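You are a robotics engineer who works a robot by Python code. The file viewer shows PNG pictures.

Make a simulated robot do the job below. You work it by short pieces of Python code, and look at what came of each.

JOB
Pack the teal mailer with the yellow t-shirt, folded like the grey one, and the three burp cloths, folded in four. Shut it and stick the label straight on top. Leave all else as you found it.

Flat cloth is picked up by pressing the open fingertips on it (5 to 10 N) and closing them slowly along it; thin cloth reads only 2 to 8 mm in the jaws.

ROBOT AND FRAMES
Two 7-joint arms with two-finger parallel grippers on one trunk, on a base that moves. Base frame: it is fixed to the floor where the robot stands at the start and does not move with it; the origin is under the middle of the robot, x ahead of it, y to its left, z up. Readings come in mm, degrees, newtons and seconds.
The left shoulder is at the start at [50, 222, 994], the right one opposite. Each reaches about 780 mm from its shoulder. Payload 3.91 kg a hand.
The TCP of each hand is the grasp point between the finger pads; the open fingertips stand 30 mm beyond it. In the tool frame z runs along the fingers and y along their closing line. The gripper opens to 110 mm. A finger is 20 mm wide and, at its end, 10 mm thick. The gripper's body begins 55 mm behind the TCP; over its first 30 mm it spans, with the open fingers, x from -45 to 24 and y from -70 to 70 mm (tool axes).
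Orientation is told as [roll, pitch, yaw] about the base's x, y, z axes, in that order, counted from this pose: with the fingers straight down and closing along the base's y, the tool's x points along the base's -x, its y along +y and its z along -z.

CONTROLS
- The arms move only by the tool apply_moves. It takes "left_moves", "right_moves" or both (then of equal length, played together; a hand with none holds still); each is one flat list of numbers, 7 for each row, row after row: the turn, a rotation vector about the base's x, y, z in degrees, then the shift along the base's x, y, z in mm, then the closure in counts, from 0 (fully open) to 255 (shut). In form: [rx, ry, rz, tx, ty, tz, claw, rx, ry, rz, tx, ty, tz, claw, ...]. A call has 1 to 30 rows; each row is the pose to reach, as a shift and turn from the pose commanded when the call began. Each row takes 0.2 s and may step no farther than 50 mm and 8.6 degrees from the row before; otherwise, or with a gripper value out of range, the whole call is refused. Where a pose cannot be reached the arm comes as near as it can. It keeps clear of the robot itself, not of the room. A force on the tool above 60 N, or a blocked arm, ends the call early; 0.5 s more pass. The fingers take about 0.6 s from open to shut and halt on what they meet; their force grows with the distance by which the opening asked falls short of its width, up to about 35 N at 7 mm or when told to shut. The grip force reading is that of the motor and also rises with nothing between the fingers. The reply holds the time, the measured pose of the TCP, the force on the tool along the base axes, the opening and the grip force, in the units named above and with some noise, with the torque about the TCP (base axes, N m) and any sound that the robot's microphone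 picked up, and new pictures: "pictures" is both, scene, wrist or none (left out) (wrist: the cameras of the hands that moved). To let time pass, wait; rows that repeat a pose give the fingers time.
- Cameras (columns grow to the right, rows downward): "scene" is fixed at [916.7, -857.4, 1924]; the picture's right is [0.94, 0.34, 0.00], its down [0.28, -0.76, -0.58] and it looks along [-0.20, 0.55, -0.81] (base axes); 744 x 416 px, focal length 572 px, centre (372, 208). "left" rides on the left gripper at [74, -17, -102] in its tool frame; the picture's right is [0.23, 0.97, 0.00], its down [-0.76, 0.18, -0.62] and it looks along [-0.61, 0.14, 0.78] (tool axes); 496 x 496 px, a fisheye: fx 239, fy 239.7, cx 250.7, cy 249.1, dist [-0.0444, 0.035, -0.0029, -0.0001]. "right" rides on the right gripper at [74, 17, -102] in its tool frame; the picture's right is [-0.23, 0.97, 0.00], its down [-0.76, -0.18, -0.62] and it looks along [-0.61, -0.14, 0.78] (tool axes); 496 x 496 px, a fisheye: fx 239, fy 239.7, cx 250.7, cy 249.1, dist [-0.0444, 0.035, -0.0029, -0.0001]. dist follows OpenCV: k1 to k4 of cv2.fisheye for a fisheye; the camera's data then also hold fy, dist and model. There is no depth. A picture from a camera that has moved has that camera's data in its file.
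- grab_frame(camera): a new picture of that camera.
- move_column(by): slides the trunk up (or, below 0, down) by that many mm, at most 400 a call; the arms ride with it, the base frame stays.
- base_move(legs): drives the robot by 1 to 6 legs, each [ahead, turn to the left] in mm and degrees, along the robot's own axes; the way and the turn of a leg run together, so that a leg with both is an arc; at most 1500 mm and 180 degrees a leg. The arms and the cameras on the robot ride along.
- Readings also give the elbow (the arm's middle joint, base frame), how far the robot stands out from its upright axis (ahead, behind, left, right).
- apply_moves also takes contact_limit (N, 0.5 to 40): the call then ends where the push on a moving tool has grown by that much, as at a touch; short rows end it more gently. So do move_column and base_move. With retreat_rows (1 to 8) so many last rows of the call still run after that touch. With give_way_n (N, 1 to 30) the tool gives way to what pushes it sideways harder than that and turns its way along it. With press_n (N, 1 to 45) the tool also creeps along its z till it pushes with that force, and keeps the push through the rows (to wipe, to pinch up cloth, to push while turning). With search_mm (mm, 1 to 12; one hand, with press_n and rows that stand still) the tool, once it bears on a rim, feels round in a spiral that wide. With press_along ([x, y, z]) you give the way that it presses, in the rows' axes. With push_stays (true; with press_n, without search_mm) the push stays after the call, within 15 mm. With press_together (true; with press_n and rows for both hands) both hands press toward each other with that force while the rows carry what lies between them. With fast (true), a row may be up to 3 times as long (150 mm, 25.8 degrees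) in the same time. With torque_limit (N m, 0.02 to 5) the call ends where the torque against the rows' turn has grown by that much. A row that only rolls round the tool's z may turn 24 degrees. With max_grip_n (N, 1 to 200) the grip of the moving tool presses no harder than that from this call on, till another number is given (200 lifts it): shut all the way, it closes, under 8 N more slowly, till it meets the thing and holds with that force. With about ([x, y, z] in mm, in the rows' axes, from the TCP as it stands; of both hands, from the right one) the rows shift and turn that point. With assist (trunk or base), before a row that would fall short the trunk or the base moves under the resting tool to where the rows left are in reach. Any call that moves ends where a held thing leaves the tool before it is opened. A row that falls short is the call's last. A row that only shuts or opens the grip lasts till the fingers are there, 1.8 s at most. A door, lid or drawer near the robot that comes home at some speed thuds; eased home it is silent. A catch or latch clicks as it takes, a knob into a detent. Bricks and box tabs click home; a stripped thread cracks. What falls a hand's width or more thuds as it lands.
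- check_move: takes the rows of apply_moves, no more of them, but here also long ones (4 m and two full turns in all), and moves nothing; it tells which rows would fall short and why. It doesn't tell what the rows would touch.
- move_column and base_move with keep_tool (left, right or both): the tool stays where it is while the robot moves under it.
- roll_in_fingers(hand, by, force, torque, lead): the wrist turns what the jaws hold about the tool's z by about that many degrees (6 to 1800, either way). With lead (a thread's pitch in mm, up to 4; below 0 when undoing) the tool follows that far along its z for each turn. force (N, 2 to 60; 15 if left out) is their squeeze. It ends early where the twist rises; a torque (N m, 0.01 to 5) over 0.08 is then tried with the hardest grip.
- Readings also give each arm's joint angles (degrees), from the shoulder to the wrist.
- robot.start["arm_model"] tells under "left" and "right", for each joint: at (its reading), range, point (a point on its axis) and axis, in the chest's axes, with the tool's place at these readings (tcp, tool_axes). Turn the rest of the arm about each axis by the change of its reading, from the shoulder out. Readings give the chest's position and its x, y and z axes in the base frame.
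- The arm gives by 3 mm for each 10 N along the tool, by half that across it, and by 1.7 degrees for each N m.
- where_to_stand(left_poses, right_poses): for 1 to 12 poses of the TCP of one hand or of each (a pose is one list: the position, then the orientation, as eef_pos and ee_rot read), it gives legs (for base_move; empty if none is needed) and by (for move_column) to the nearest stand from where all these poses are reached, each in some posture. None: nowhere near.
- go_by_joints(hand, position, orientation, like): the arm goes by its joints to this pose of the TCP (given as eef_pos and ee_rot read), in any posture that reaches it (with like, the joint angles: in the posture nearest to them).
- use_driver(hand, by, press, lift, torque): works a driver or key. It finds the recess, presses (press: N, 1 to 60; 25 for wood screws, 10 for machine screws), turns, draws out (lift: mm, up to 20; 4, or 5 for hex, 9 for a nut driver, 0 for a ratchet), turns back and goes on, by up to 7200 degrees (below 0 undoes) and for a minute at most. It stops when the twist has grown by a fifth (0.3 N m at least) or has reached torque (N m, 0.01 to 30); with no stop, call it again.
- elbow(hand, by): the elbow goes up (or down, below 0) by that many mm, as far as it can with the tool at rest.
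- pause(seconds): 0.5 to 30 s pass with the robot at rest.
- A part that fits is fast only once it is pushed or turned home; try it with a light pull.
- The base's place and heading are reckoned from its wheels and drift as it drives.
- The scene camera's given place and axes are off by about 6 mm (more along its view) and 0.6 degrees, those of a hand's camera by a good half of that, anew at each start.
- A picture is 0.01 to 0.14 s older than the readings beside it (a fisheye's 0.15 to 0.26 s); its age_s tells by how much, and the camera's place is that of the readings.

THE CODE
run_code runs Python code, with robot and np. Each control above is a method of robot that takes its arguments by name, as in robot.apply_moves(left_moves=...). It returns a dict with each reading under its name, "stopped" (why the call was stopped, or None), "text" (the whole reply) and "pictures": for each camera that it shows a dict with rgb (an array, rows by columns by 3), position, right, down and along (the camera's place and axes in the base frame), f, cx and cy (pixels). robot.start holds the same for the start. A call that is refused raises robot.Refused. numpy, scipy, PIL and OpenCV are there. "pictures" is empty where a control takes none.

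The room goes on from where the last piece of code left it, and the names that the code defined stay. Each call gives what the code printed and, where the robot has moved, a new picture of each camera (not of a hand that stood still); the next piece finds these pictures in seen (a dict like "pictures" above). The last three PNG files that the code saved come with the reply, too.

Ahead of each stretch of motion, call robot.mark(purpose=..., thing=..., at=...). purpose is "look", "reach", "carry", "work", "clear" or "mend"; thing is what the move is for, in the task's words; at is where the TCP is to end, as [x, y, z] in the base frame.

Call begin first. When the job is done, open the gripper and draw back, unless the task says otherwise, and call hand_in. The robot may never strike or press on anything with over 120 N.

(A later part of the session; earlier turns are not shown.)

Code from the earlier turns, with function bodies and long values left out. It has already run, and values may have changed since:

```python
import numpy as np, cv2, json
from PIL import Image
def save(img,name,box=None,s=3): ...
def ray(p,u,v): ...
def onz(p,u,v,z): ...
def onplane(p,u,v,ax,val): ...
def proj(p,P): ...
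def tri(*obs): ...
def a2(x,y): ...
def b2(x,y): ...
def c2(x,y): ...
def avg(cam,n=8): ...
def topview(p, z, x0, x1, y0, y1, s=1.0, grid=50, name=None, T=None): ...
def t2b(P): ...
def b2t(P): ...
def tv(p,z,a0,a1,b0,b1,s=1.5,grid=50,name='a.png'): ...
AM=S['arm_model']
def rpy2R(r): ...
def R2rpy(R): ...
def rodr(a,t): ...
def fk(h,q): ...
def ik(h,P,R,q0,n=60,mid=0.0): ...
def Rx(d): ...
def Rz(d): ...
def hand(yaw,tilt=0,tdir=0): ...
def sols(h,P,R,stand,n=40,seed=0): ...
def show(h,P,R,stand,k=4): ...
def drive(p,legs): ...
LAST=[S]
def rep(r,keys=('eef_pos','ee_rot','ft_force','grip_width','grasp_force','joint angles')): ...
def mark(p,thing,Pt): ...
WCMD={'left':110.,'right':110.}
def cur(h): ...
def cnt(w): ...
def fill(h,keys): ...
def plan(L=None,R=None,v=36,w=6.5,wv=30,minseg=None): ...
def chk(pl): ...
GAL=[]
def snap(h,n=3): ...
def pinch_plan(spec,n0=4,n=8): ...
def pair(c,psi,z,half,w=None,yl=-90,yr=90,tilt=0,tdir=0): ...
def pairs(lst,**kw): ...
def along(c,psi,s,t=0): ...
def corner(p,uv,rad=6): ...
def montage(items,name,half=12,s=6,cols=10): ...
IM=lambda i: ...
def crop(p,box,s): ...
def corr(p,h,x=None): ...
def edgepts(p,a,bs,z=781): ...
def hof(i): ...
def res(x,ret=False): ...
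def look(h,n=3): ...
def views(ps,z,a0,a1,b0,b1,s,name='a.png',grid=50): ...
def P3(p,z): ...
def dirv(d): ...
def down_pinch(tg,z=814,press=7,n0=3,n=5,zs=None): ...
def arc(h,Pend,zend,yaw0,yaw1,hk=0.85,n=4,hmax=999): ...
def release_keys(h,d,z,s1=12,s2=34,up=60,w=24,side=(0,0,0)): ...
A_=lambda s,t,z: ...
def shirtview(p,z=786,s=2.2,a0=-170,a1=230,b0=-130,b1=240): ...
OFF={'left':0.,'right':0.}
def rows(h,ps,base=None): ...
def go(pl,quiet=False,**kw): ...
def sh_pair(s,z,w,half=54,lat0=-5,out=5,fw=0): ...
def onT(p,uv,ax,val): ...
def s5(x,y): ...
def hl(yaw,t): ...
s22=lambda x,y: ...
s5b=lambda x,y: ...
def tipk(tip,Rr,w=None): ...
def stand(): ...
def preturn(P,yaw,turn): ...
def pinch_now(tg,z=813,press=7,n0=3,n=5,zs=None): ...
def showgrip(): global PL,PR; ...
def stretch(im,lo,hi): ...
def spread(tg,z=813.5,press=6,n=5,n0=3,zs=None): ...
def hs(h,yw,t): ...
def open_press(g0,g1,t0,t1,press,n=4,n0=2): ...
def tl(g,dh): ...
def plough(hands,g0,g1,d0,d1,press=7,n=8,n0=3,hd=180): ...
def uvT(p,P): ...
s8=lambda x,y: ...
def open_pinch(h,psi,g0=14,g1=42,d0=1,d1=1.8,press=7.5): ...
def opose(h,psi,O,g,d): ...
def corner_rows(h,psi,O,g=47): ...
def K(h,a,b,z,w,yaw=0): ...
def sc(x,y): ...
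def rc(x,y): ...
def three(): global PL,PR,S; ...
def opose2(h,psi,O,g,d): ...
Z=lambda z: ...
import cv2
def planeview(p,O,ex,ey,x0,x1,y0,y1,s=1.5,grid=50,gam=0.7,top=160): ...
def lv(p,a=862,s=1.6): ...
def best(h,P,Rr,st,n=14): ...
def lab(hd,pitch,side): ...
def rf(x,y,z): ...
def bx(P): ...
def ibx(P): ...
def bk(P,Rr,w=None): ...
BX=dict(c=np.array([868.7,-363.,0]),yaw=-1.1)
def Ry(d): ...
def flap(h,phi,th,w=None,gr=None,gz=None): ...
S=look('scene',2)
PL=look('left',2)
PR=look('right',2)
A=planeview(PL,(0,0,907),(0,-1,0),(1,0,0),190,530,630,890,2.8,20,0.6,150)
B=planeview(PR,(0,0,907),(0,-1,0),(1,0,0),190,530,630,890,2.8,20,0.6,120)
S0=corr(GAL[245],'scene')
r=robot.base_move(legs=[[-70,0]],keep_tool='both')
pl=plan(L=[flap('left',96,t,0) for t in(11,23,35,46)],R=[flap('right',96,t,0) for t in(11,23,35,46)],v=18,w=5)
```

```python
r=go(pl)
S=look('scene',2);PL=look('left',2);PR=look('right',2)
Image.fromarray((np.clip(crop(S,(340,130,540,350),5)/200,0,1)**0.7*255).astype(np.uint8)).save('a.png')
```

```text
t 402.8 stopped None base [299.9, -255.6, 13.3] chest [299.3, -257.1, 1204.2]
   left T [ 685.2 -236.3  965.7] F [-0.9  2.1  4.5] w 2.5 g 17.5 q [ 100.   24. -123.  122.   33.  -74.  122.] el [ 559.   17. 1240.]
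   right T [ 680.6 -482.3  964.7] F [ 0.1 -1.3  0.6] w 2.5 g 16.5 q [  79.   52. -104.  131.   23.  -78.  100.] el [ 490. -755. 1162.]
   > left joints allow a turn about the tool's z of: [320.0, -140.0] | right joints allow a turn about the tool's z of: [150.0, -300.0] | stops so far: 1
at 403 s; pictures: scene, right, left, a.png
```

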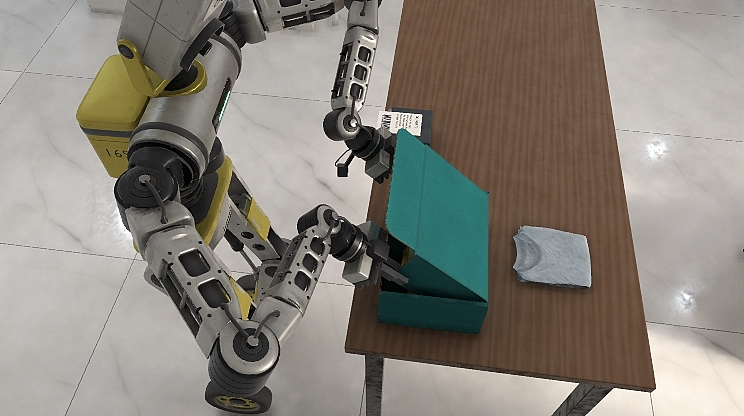

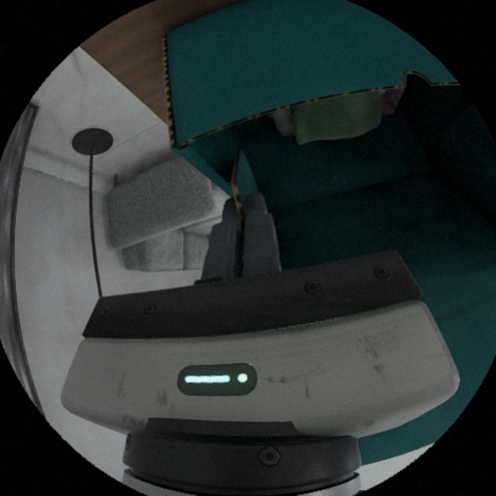

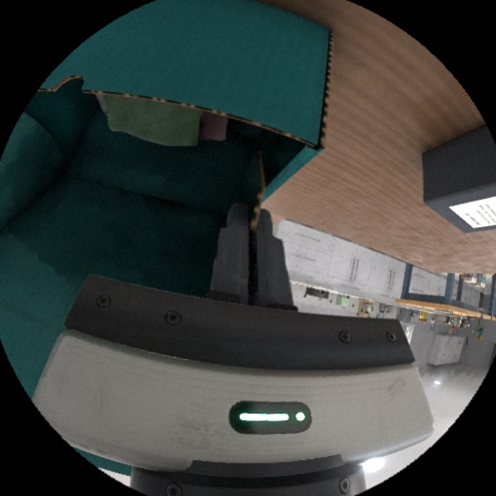

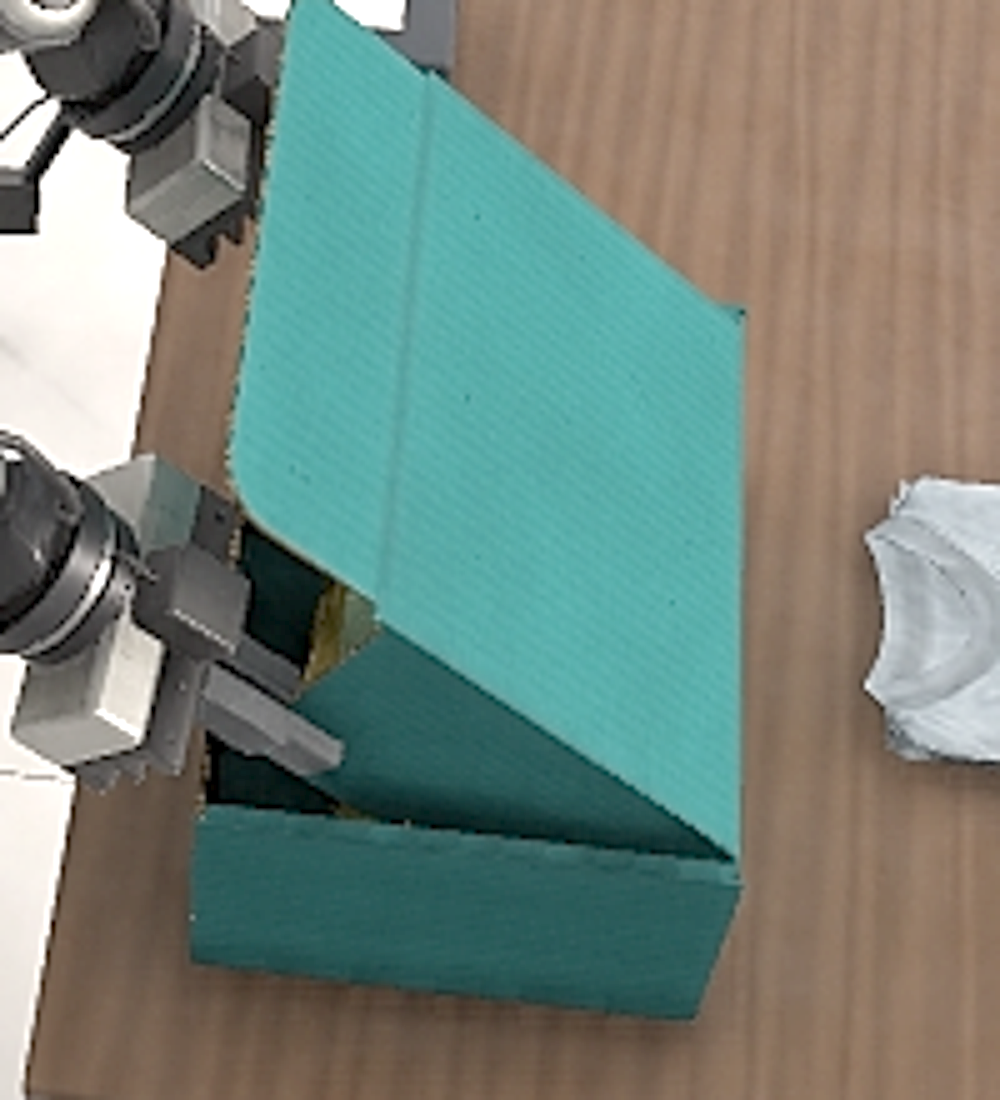

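```python
S=robot.grab_frame(camera='scene')
print(S.keys())
ps=look('scene');pl_=look('left');pr_=look('right')
Image.fromarray(crop(ps,(230,60,520,300),4)).save('a.png')
Image.fromarray(np.hstack([crop(pl_,(0,0,496,496),2),crop(pr_,(0,0,496,496),2)])).save('b.png')
rep(LAST[0])
print(BX,OFF,WCMD)
```

```text
dict_keys(['stopped', 'text', 'taken', 'pictures'])
t 402.8 stopped None base [299.9, -255.6, 13.3] chest [299.3, -257.1, 1204.2]
   left T [ 685.2 -236.3  965.7] F [-0.9  2.1  4.5] w 2.5 g 17.5 q [ 100.   24. -123.  122.   33.  -74.  122.] el [ 559.   17. 1240.]
   right T [ 680.6 -482.3  964.7] F [ 0.1 -1.3  0.6] w 2.5 g 16.5 q [  79.   52. -104.  131.   23.  -78.  100.] el [ 490. -755. 1162.]
   > left joints allow a turn about the tool's z of: [320.0, -140.0] | right joints allow a turn about the tool's z of: [150.0, -300.0] | stops so far: 1
{'c': array([ 868.7, -363. ,    0. ]), 'yaw': -1.1} {'left': 0.0, 'right': 0.0} {'left': np.float64(0.0), 'right': np.float64(0.0)}
at 403 s; pictures: a.png, b.png
```

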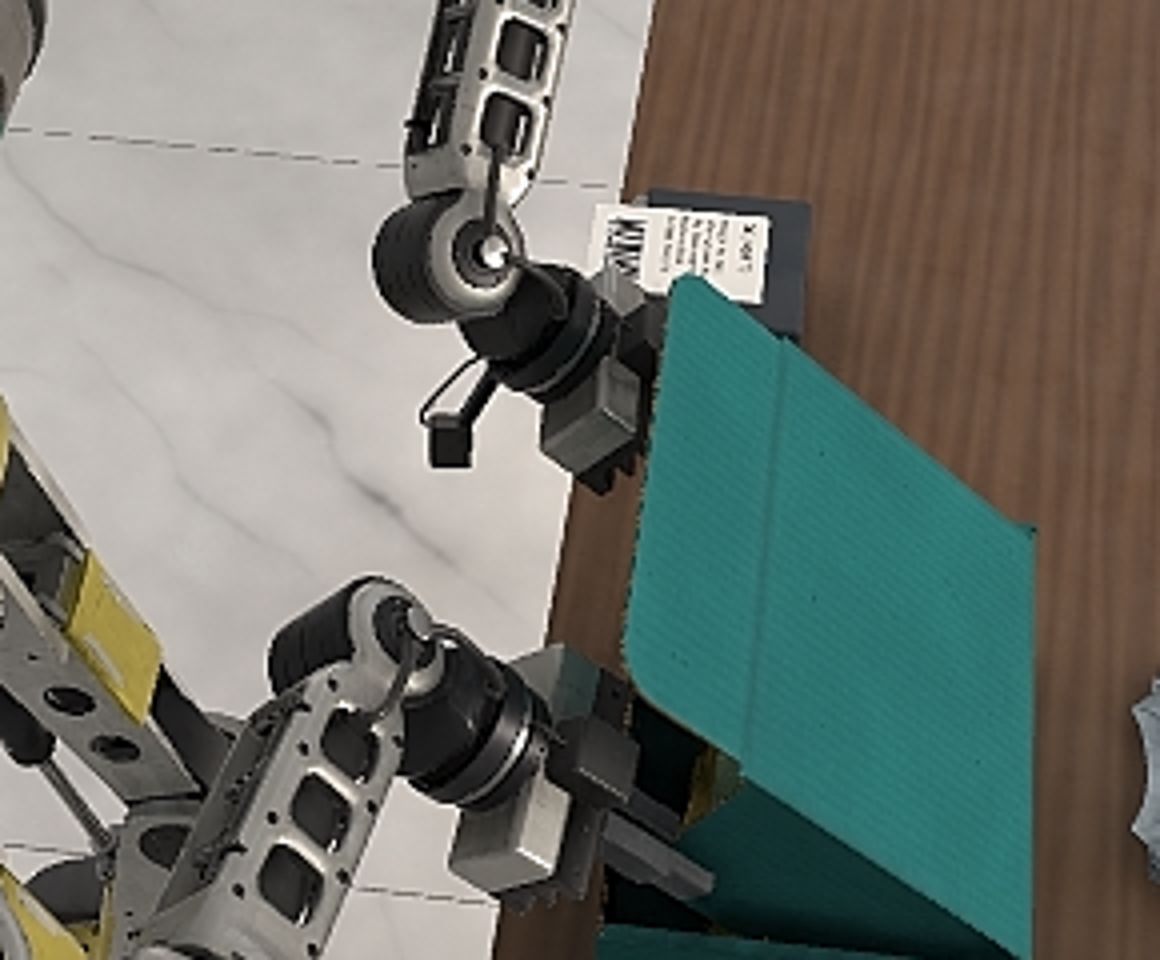

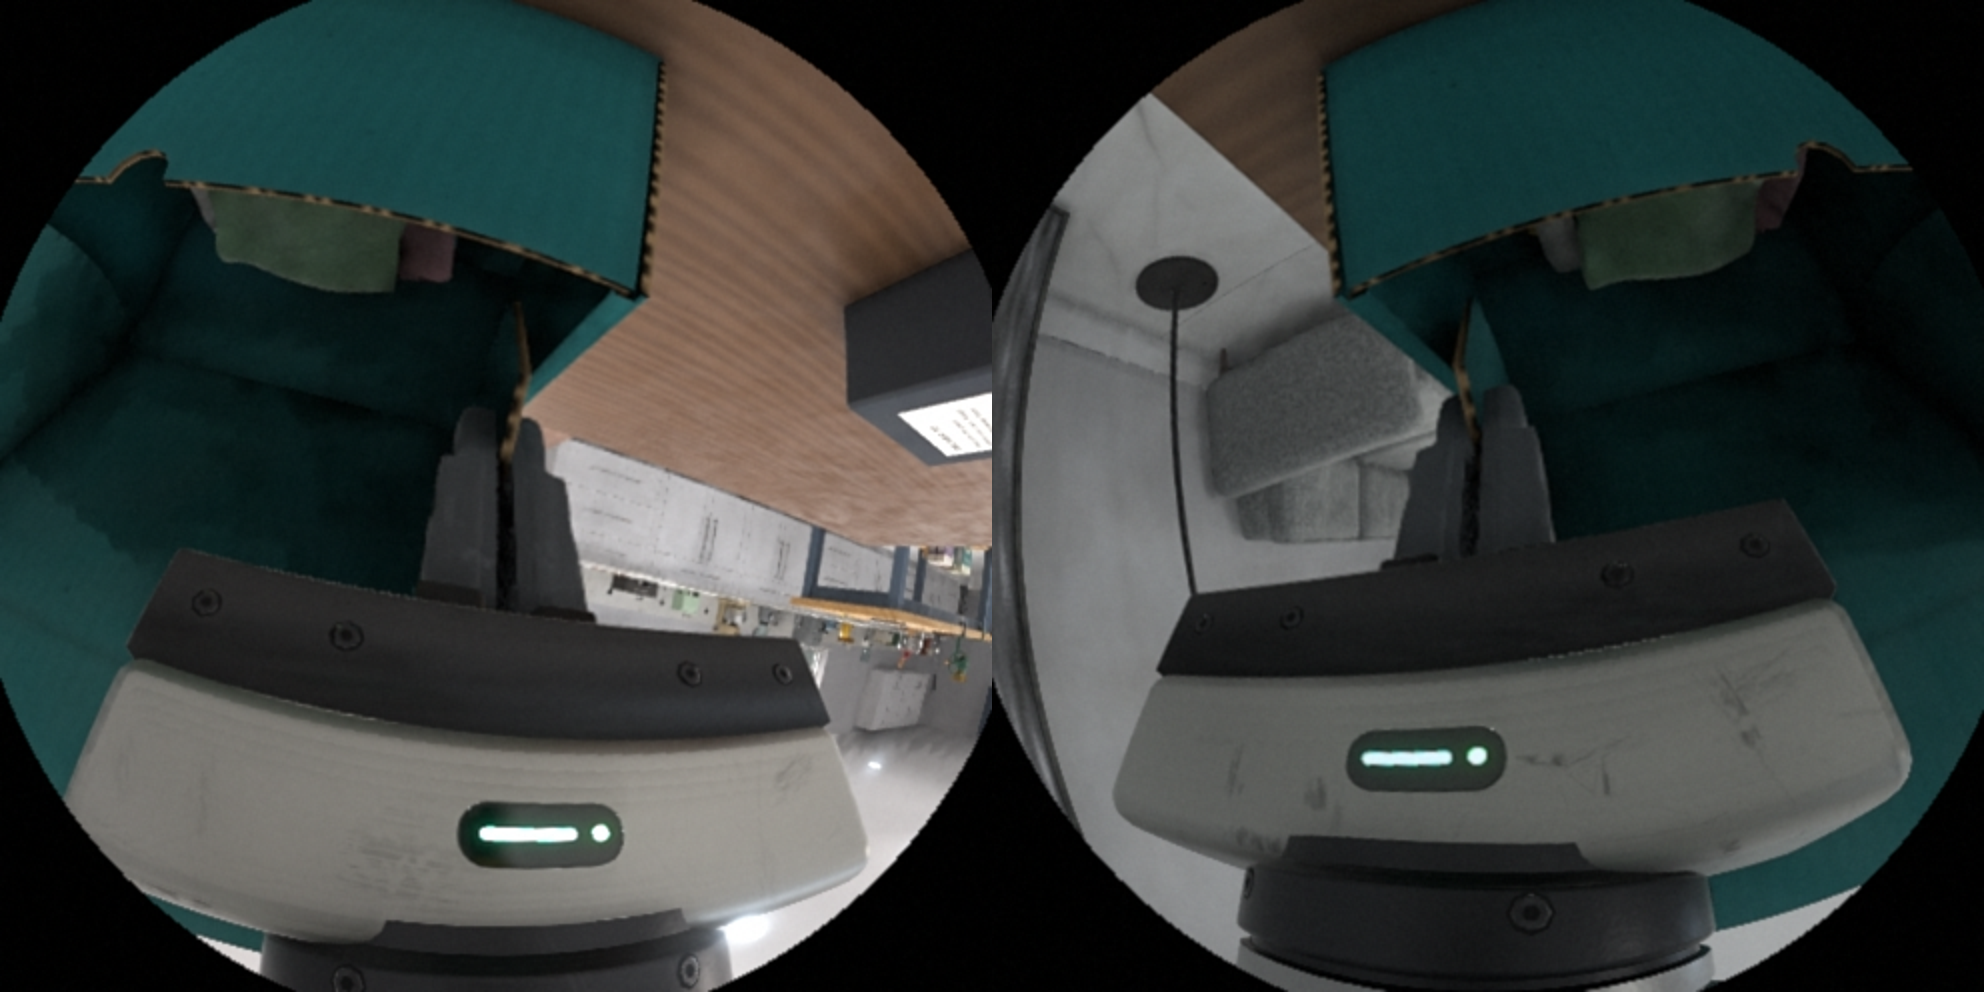

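```python
A=planeview(pl_,(0,-492,0),(1,0,0),(0,0,1),620,900,860,1130,s=3,grid=20,gam=0.6,top=90)
B=planeview(pr_,(0,-232,0),(1,0,0),(0,0,1),620,900,860,1130,s=3,grid=20,gam=0.6,top=90)
Image.fromarray(np.hstack([A,B])).save('a.png')
C=planeview(ps,(0,-495,0),(1,0,0),(0,0,1),620,900,860,1130,s=3,grid=20,gam=0.7,top=200)
Image.fromarray(C).save('b.png')
st=(*stand(),1204.2);print(st)
print(AM['left']['range'],AM['right']['range'])
for tau in (60,70,75,80):
    Rr=Rz(-1.1)@Ry(-tau)@hand(6)
    print(tau,best('left',(680,-238,950),Rr,st,20))
```

```text
(np.float64(237.7983697858459), np.float64(-314.20265009575286), np.float64(0.8600000000000012), 1204.2)
[[-66.0, 170.0], [-23.0, 147.0], [-147.0, 147.0], [2.0, 144.0], [-164.0, 164.0], [-115.0, 115.0], [-172.0, 172.0]] [[-66.0, 170.0], [-23.0, 147.0], [-147.0, 147.0], [2.0, 144.0], [-164.0, 164.0], [-115.0, 115.0], [-172.0, 172.0]]
60 (21, [-1, -2, -32, 123, -29, -68, 32])
70 (23, [17, 24, -57, 121, -33, -74, 69])
75 (24, [-6, 5, -35, 120, -44, -50, 48])
80 (26, [-6, 7, -36, 118, -51, -46, 56])
at 403 s; pictures: a.png, b.png
```

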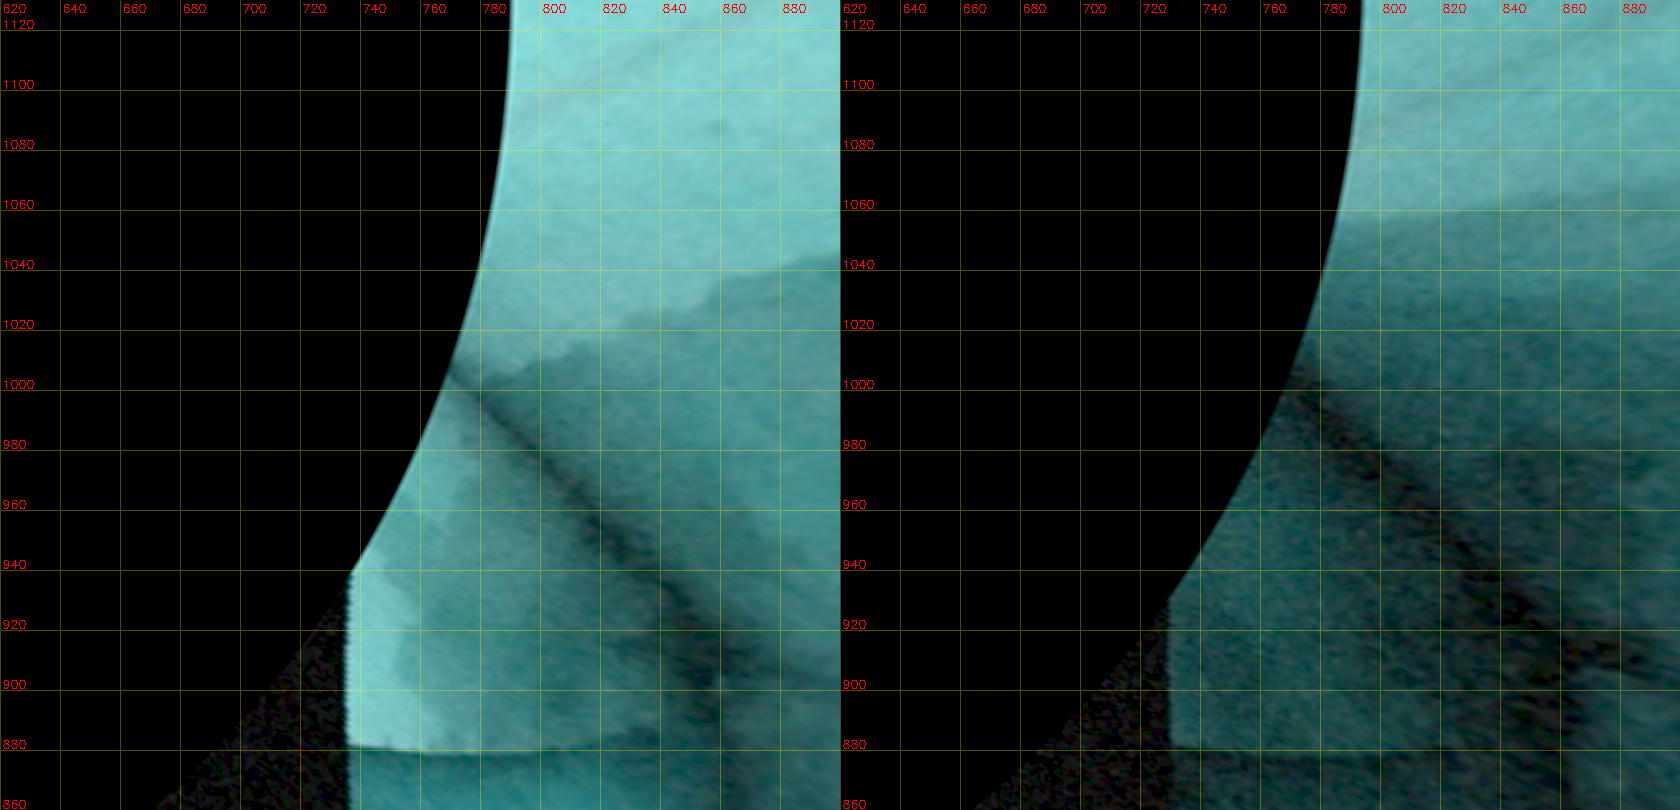

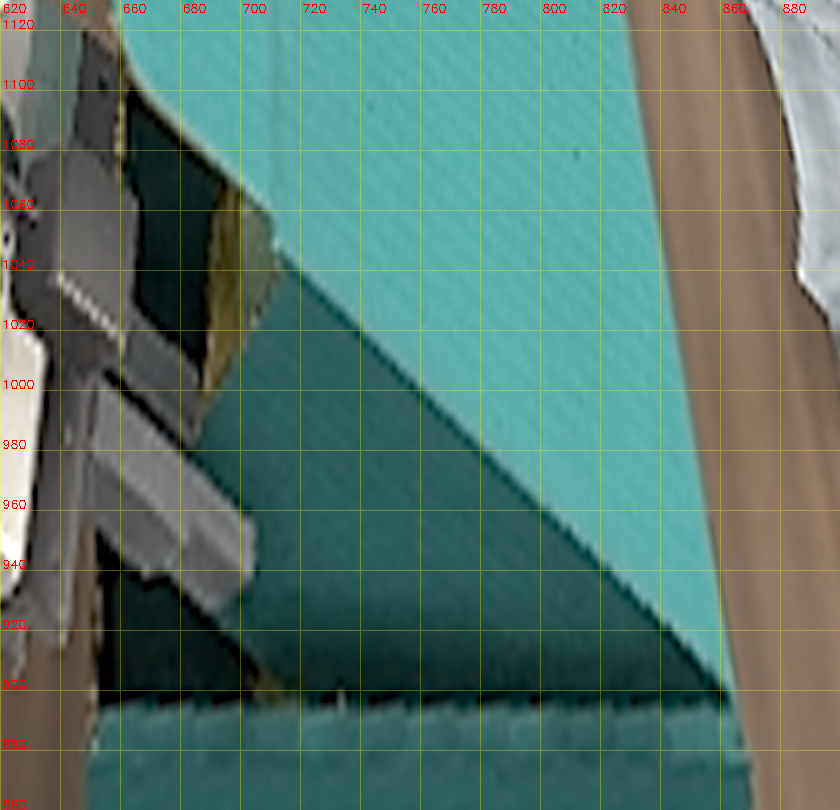

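```python
A=planeview(pl_,(0,0,907),(0,-1,0),(1,0,0),210,520,630,700,s=6,grid=10,gam=0.6,top=130)
B=planeview(pr_,(0,0,907),(0,-1,0),(1,0,0),210,520,630,700,s=6,grid=10,gam=0.6,top=130)
Image.fromarray(np.vstack([A,B])).save('a.png')
# lid plane from the scene camera
th=46;u=np.array([-np.sin(np.radians(th)),0,np.cos(np.radians(th))])
C=planeview(ps,(861.3,0,908),(0,-1,0),u,200,530,-20,320,s=3,grid=20,gam=0.8,top=220)
Image.fromarray(C).save('b.png')
```

```text
at 403 s; pictures: a.png, b.png
```

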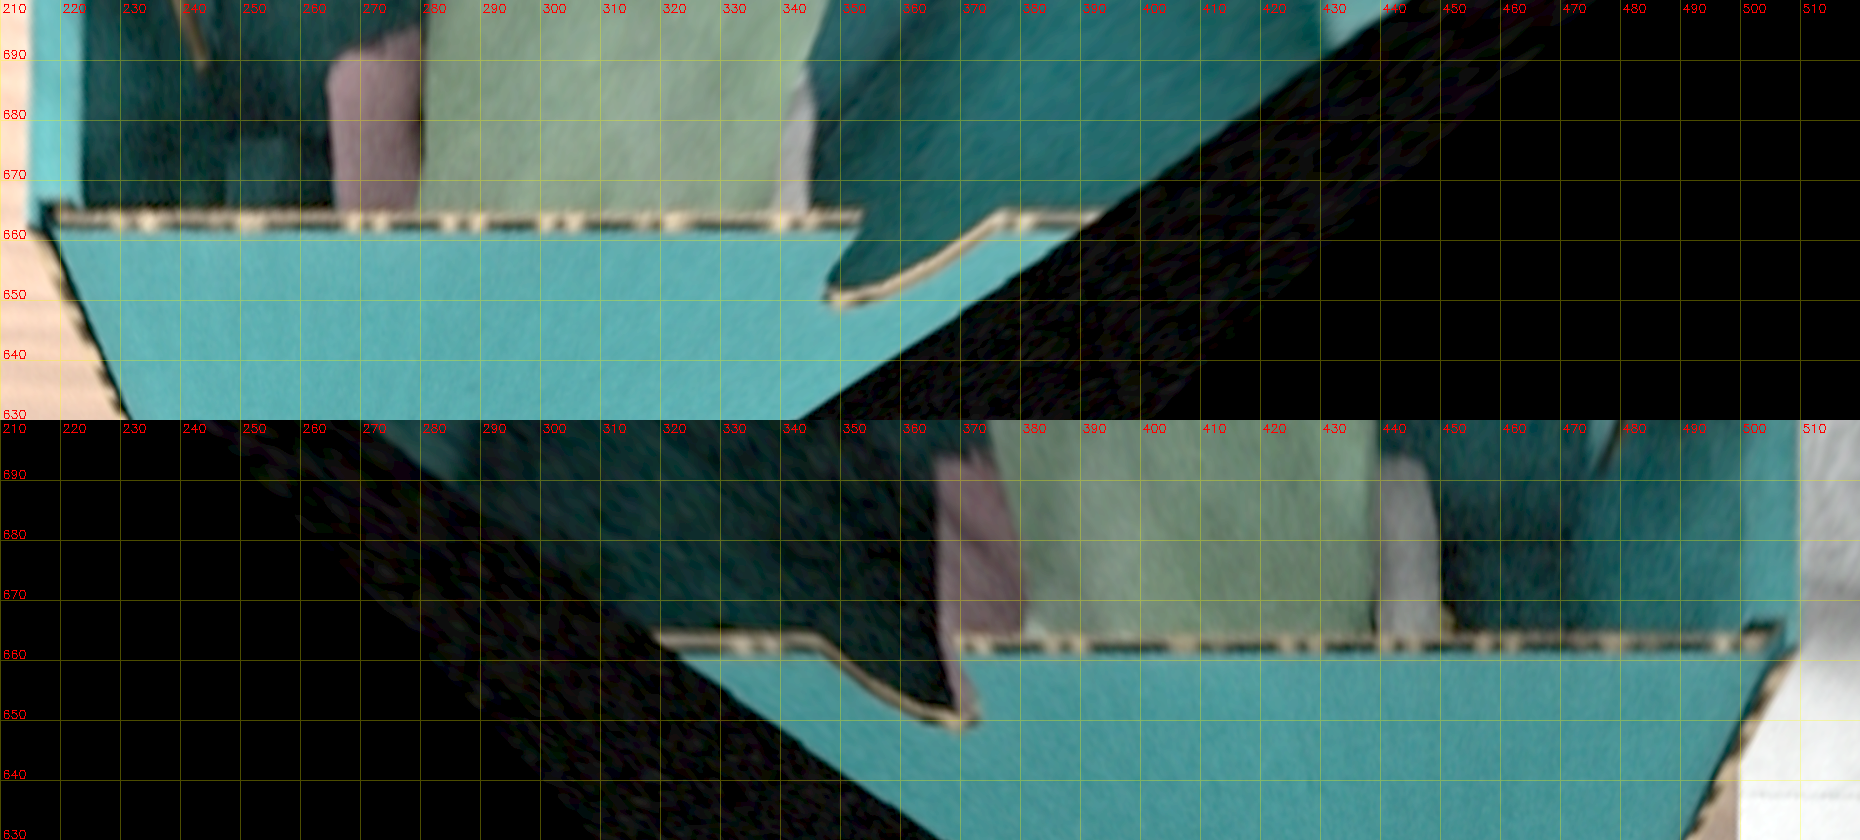

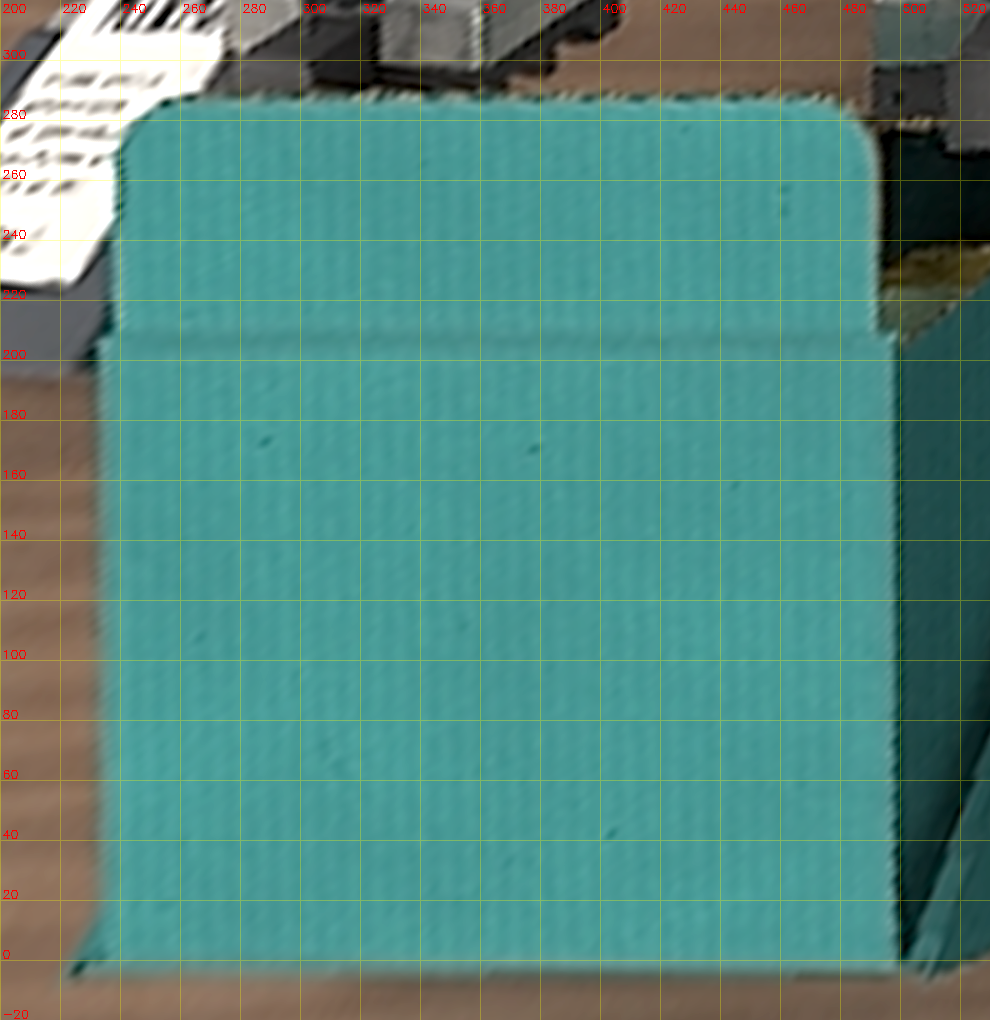

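```python
MB=dict(ha=870.,hz=909.,L=207.5,bc=-362.,fa=660.5)
def lidp(s,d,th,y=0):
    t=np.radians(th);return np.array([MB['ha']-s*np.sin(t)-d*np.cos(t),MB['bc']+y,MB['hz']+s*np.cos(t)-d*np.sin(t)])
def seg(im,p,A,B,sc,col=(255,255,0),n=30,dots=True):
    P=np.linspace(A,B,n);uv=proj(p,t2b(P))*sc+sc/2-0.5
    for q in uv:
        if np.all(np.abs(q)<5000): cv2.circle(im,(int(round(q[0])),int(round(q[1]))),1,col,-1)
def boxov(p,th,ph,sc=2,top=110,gam=0.6,box=None):
    im=cv2.resize(p['rgb'],None,fx=sc,fy=sc,interpolation=cv2.INTER_CUBIC)
    im=np.ascontiguousarray((np.clip(im/top,0,1)**gam*255).astype(np.uint8))
    L=MB['L'];W=132.5
    for A,B in [((0,0,-W),(0,0,W)),((L,0,-W),(L,0,W)),((0,0,W),(L,0,W)),((0,0,-W),(L,0,-W))]:
        seg(im,p,lidp(A[0],A[1],th,A[2]),lidp(B[0],B[1],th,B[2]),sc)
    s,d=L+80*np.cos(np.radians(ph)),80*np.sin(np.radians(ph))
    seg(im,p,lidp(s,d,th,-126),lidp(s,d,th,126),sc,(255,0,0))
    for y in(-126,126): seg(im,p,lidp(L,0,th,y),lidp(s,d,th,y),sc,(255,0,0),10)
    seg(im,p,np.array([MB['fa'],MB['bc']-146,MB['hz']]),np.array([MB['fa'],MB['bc']+146,MB['hz']]),sc,(255,0,255))
    return im
Image.fromarray(np.hstack([boxov(pl_,46,0),boxov(pr_,46,0)])).save('a.png')
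for (ul,vl),(ur,vr) in [((83.5,92),(444,84)),((53,90.5),(412,88))]:
    pass
def pv2T(p,x,y,z): return np.array([y,-x,z])
for xl,xr in ((353.5,346.5),(377,369.5)):
    ol=uvT(pl_,pv2T(pl_,xl,663.5,907));orr=uvT(pr_,pv2T(pr_,xr,663.3,907))
    X,e=tri((pl_,*ol),(pr_,*orr));print(b2t(X).round(1),e)
print(b2t(pl_['position']),b2t(pr_['position']))
```

```text
[ 659.8 -350.   909.7] [0.0, 0.0]
[ 659.7 -372.4  909.8] [0.0, 0.0]
[ 564.58471657 -259.06136017  979.46039733] [ 557.29100985 -454.09746467  986.80269819]
at 403 s; pictures: a.png
```

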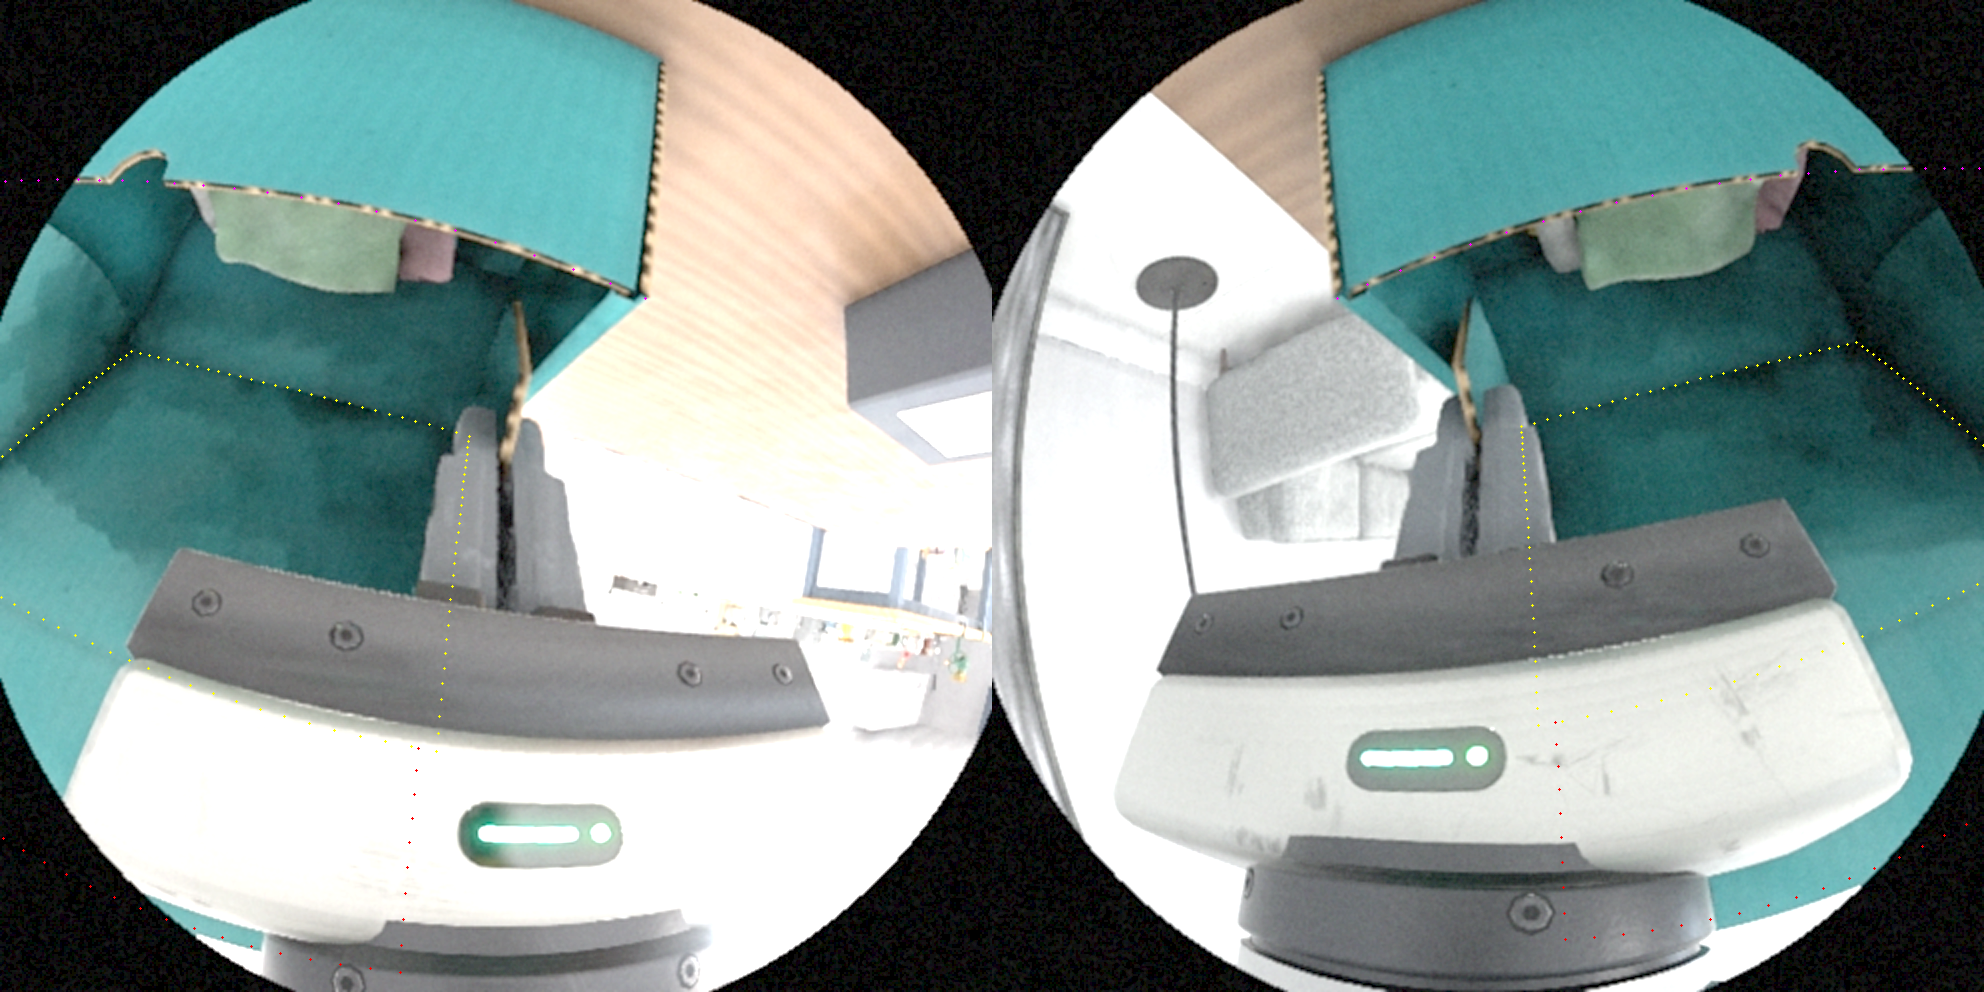

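```python
def boxpts(x0,x1,y0,y1,z0,z1,st=6):
    g=[np.linspace(a,b,max(2,int(abs(b-a)/st)+1)) for a,b in((x0,x1),(y0,y1),(z0,z1))]
    X=np.stack(np.meshgrid(*g,indexing='ij'),-1);m=np.zeros(X.shape[:3],bool);m[[0,-1]]=1;m[:,[0,-1]]=1;m[:,:,[0,-1]]=1
    return X[m]
def handpts(h,P,Rr,w):
    s=-1 if h=='left' else 1;D={}
    for nm,sg in(('f+',1),('f-',-1)):
        D[nm]=np.vstack([boxpts(-10,10,sg*w/2,sg*(w/2+10),15,30,4),boxpts(-13,13,sg*w/2,sg*(w/2+20),-55,15,5)])
    D['body']=np.vstack([boxpts(-45,24,-70,70,-85,-55,8),boxpts(-45,45,-45,45,-190,-85,12)])
    D['cam']=boxpts(55,97,s*17-20,s*17+20,-125,-82,8)
    return {k:P+v@Rr.T for k,v in D.items()}
from scipy.spatial import cKDTree
def boxcloud(th,ph,side=96):
    L=MB['L'];D={}
    D['lid']=np.array([lidp(s,0,th,y) for s in np.linspace(0,L,70) for y in np.linspace(-132.5,132.5,80)])
    D['tuck']=np.array([lidp(L+r*np.cos(np.radians(ph)),r*np.sin(np.radians(ph)),th,y) for r in np.linspace(0,80,28) for y in np.linspace(-126,126,80)])
    D['side']=np.array([lidp(s,d,th,sg*(132.5-d*np.tan(np.radians(side-90)))) for sg in(1,-1) for d in np.linspace(0,119,40) for s in np.linspace(10,205-0.345*d,50)])
    b=boxpts(659,872,-508.5,-215.5,781,909.5,4);D['box']=b[(b[:,2]<909)|(b[:,0]<662)|(b[:,1]<-500)|(b[:,1]>-224)]
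    return {k:cKDTree(v) for k,v in D.items()}
def clear(h,pose,cl):
    H=handpts(h,*pose);return {f'{a}/{b}':round(float(t.query(v)[0].min())) for a,v in H.items() for b,t in cl.items()}
def worst(h,ps,cl,lim=14):
    for i,p in enumerate(ps):
        c=clear(h,p,cl(i) if callable(cl) else cl);print(i,p[0].round(),round(p[2]),{k:v for k,v in c.items() if v<lim})
PL,RL,_=cur('left')
def piv(d,dz,w): return (PL+[1,0,-dz] if dz else PL,RL@Ry(-d),w)
print('fingers after pivot',piv(35,5,0)[1][:,2].round(2))
for ph in (30,45,60,75,90,108): print(ph,{k:v for k,v in clear('left',piv(35,5,2.5),boxcloud(46,ph)).items() if v<30})
TAU=33
def vb(N,g,tau=TAU,b=-385,yaw=90):
    t=np.radians(tau);e=np.array([np.cos(t),0,np.sin(t)]);f=np.array([np.sin(t),0,-np.cos(t)])
    P=np.array([N[0],b,N[-1]])+g/2*e-30*f;return (P,Ry(-tau)@hand(yaw),g)
def nearN(th,psi,r,off=1.5,tau=TAU):
    p=np.radians(psi);t=np.radians(tau);C=lidp(MB['L'],0,th)
    Q=C+r*np.array([-np.sin(p),0,np.cos(p)])+off*np.array([np.cos(p),0,np.sin(p)])
    return Q+(10*np.array([np.cos(t),0,np.sin(t)]) if psi-tau<90 else 0)
for yaw in(90,-90):
    for k in (vb(nearN(46,46,55,25),78,yaw=yaw),vb(nearN(46,100,55),78,yaw=yaw),vb(nearN(46,154,55),60,yaw=yaw),vb(nearN(70,178,50),55,yaw=yaw)):
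        print(yaw,k[0].round(),best('right',k[0],k[1],st,14))
```

```text
fingers after pivot [ 0.99  0.04 -0.15]
30 {'f+/side': 3, 'f-/side': 1}
45 {'f+/side': 3, 'f-/side': 1}
60 {'f+/side': 3, 'f-/side': 1, 'body/tuck': 13}
75 {'f+/side': 3, 'f-/side': 1, 'body/tuck': 12}
90 {'f+/tuck': 19, 'f+/side': 3, 'f-/tuck': 17, 'f-/side': 1, 'body/tuck': 26}
108 {'f+/tuck': 8, 'f+/side': 3, 'f-/tuck': 6, 'f-/side': 1}
90 [ 723. -385. 1161.] (24, [105, 30, -85, 107, 74, -91, -13])
90 [ 691. -385. 1097.] (26, [100, 32, -90, 118, 67, -89, -3])
90 [ 704. -385. 1046.] (28, [95, 31, -95, 116, 60, -84, -2])
90 [ 678. -385.  970.] (25, [87, 31, -102, 119, 47, -81, 6])
-90 [ 723. -385. 1161.] (37, [124, 28, -107, 107, -94, 74, -10])
-90 [ 691. -385. 1097.] (26, [109, 31, -99, 118, -109, 82, 0])
-90 [ 704. -385. 1046.] (28, [100, 31, -100, 116, -118, 80, 0])
-90 [ 678. -385.  970.] (25, [86, 31, -101, 119, -133, 82, 6])
at 403 s; pictures: none, as the robot has not moved
```

```python
plL=plan(L=[(PL,RL,14),piv(33,5,14),piv(35,5,0)],v=30,w=6.5,wv=12);chk(plL)
PR,RR,_=cur('right')
def rot(y,tau): return Ry(-tau)@hand(y)
kR=[(PR,RR,16),(PR-45*RR[:,2],RR,18),
    (lidp(236,62,46,-192),rot(20,44),35),
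    (lidp(262,-20,46,-205),rot(60,38),60),
    (vb(nearN(46,46,55,42),78,b=-500)[0],rot(84,34),78),
    vb(nearN(46,46,55,22),78,b=-395)]
plR=plan(R=kR,v=36,w=7);chk(plR)
worst('right',plR['right'],boxcloud(46,0,93),20)
```

```text
check 10 rows: every row is in reach
check 21 rows: every row is in reach
0 [ 681. -482.  965.] 15 {'f+/side': 14, 'f-/side': 1}
1 [ 659. -482.  983.] 17 {'f+/side': 15, 'f-/side': 2}
2 [ 648. -484. 1001.] 19 {'f-/side': 16}
3 [ 649. -500. 1009.] 23 {'f+/side': 17}
4 [ 652. -524. 1016.] 27 {}
5 [ 655. -545. 1022.] 32 {}
6 [ 658. -555. 1030.] 36 {}
7 [ 662. -558. 1040.] 40 {}
8 [ 667. -561. 1051.] 43 {}
9 [ 672. -564. 1062.] 47 {}
10 [ 679. -565. 1075.] 51 {}
11 [ 686. -566. 1088.] 55 {}
12 [ 693. -567. 1102.] 59 {}
13 [ 703. -563. 1119.] 64 {}
14 [ 716. -548. 1142.] 70 {}
15 [ 729. -526. 1163.] 75 {}
16 [ 735. -503. 1173.] 78 {}
17 [ 734. -476. 1172.] 78 {}
18 [ 729. -443. 1168.] 78 {}
19 [ 725. -412. 1163.] 78 {}
20 [ 721. -395. 1159.] 78 {'f+/tuck': 16}
at 403 s; pictures: scene
```

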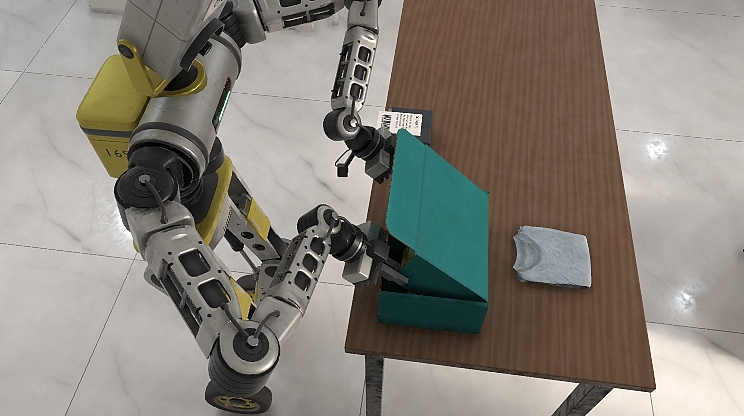

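```python
mark('reach','mailer lid (left side flap)',piv(35,5,0)[0])
plL=plan(L=[(PL,RL,14),piv(33,5,14),piv(35,5,0)],v=30,w=6.5,wv=12)
plL['left'].append(plL['left'][-1])
r=go(plL,max_grip_n=15)
pl_=look('left');pr_=look('right')
Image.fromarray(np.hstack([boxov(pl_,46,0),boxov(pr_,46,0)])).save('a.png')
```

```text
t 406.9 stopped None base [299.9, -255.6, 13.3] chest [299.6, -256.9, 1204.9]
   left T [ 686.2 -234.9  959.7] F [-1.1 -0.2 -0.1] w 2.5 g 15.1 q [  79.   20. -127.  117.  -12. -103.  127.] el [ 561.   -3. 1141.]
   right T [ 680.5 -481.9  964.5] F [ 0.9 -0.7  0.7] w 2.5 g 16.7 q [  79.   52. -104.  131.   24.  -77.  100.] el [ 490. -755. 1163.]
   > left joints allow a turn about the tool's z of: [320.0, -110.0] | stops so far: 1
at 407 s; pictures: scene, left, a.png
```

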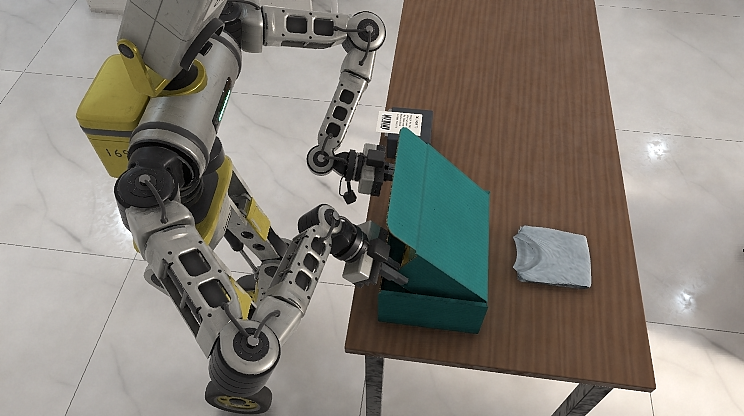

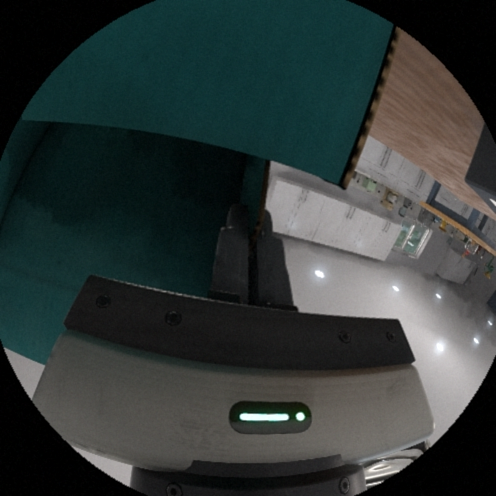

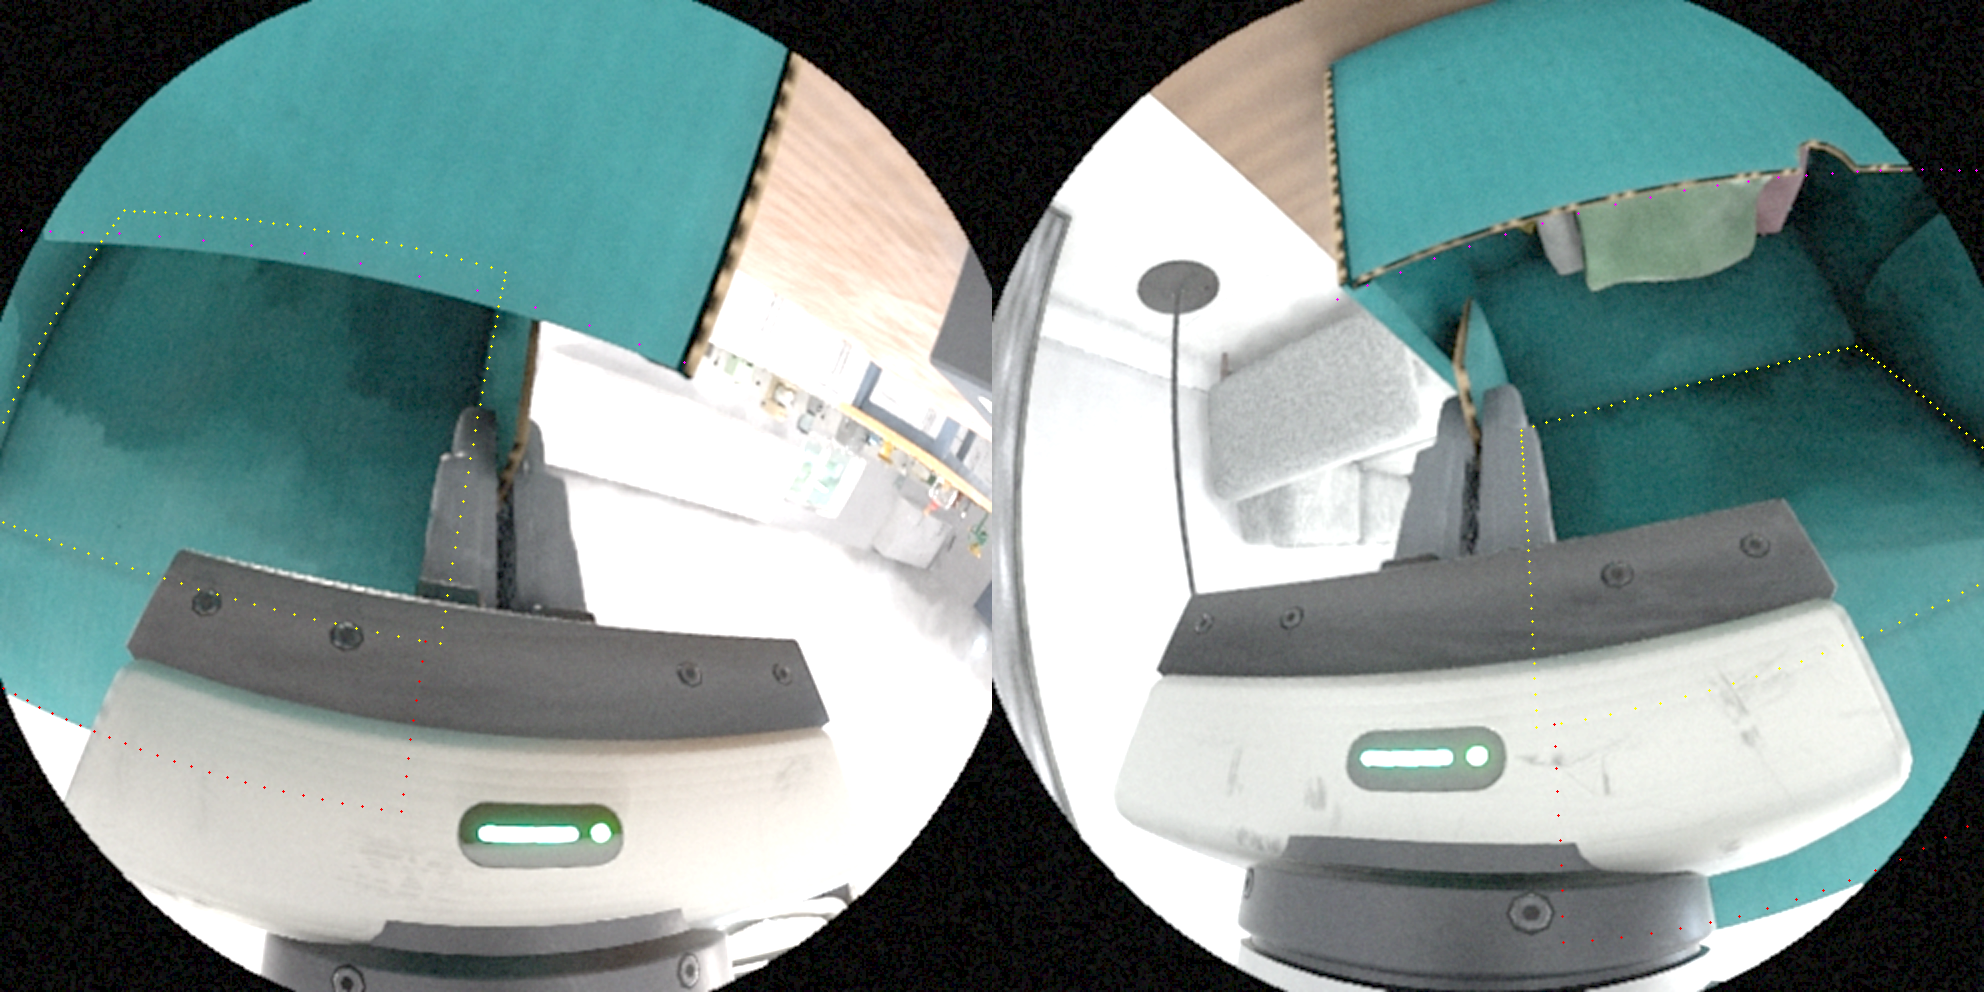

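```python
prev=[g for g in GAL if g['h']=='right'][-2];prev=corr(prev,'right')
B0=planeview(prev,(0,0,909.5),(0,-1,0),(1,0,0),300,520,635,700,s=6,grid=10,gam=0.6,top=130)
B=planeview(pr_,(0,0,909.5),(0,-1,0),(1,0,0),300,520,635,700,s=6,grid=10,gam=0.6,top=130)
Image.fromarray(np.vstack([B0,B])).save('a.png')
A=planeview(pl_,(657,0,0),(0,-1,0),(0,0,1),200,400,860,930,s=6,grid=10,gam=0.6,top=130)
Image.fromarray(A).save('b.png')
ps2=look('scene')
Image.fromarray(np.hstack([crop(ps,(360,110,520,350),4),crop(ps2,(360,110,520,350),4)])).save('c.png')
print(b2t(pl_['position']),b2t(pr_['position']),b2t(prev['position']))
```

```text
[ 580.27895252 -261.74379483  902.90256019] [ 557.2842529  -453.88348157  988.10838712] [ 557.29100985 -454.09746467  986.80269819]
at 407 s; pictures: a.png, b.png, c.png
```

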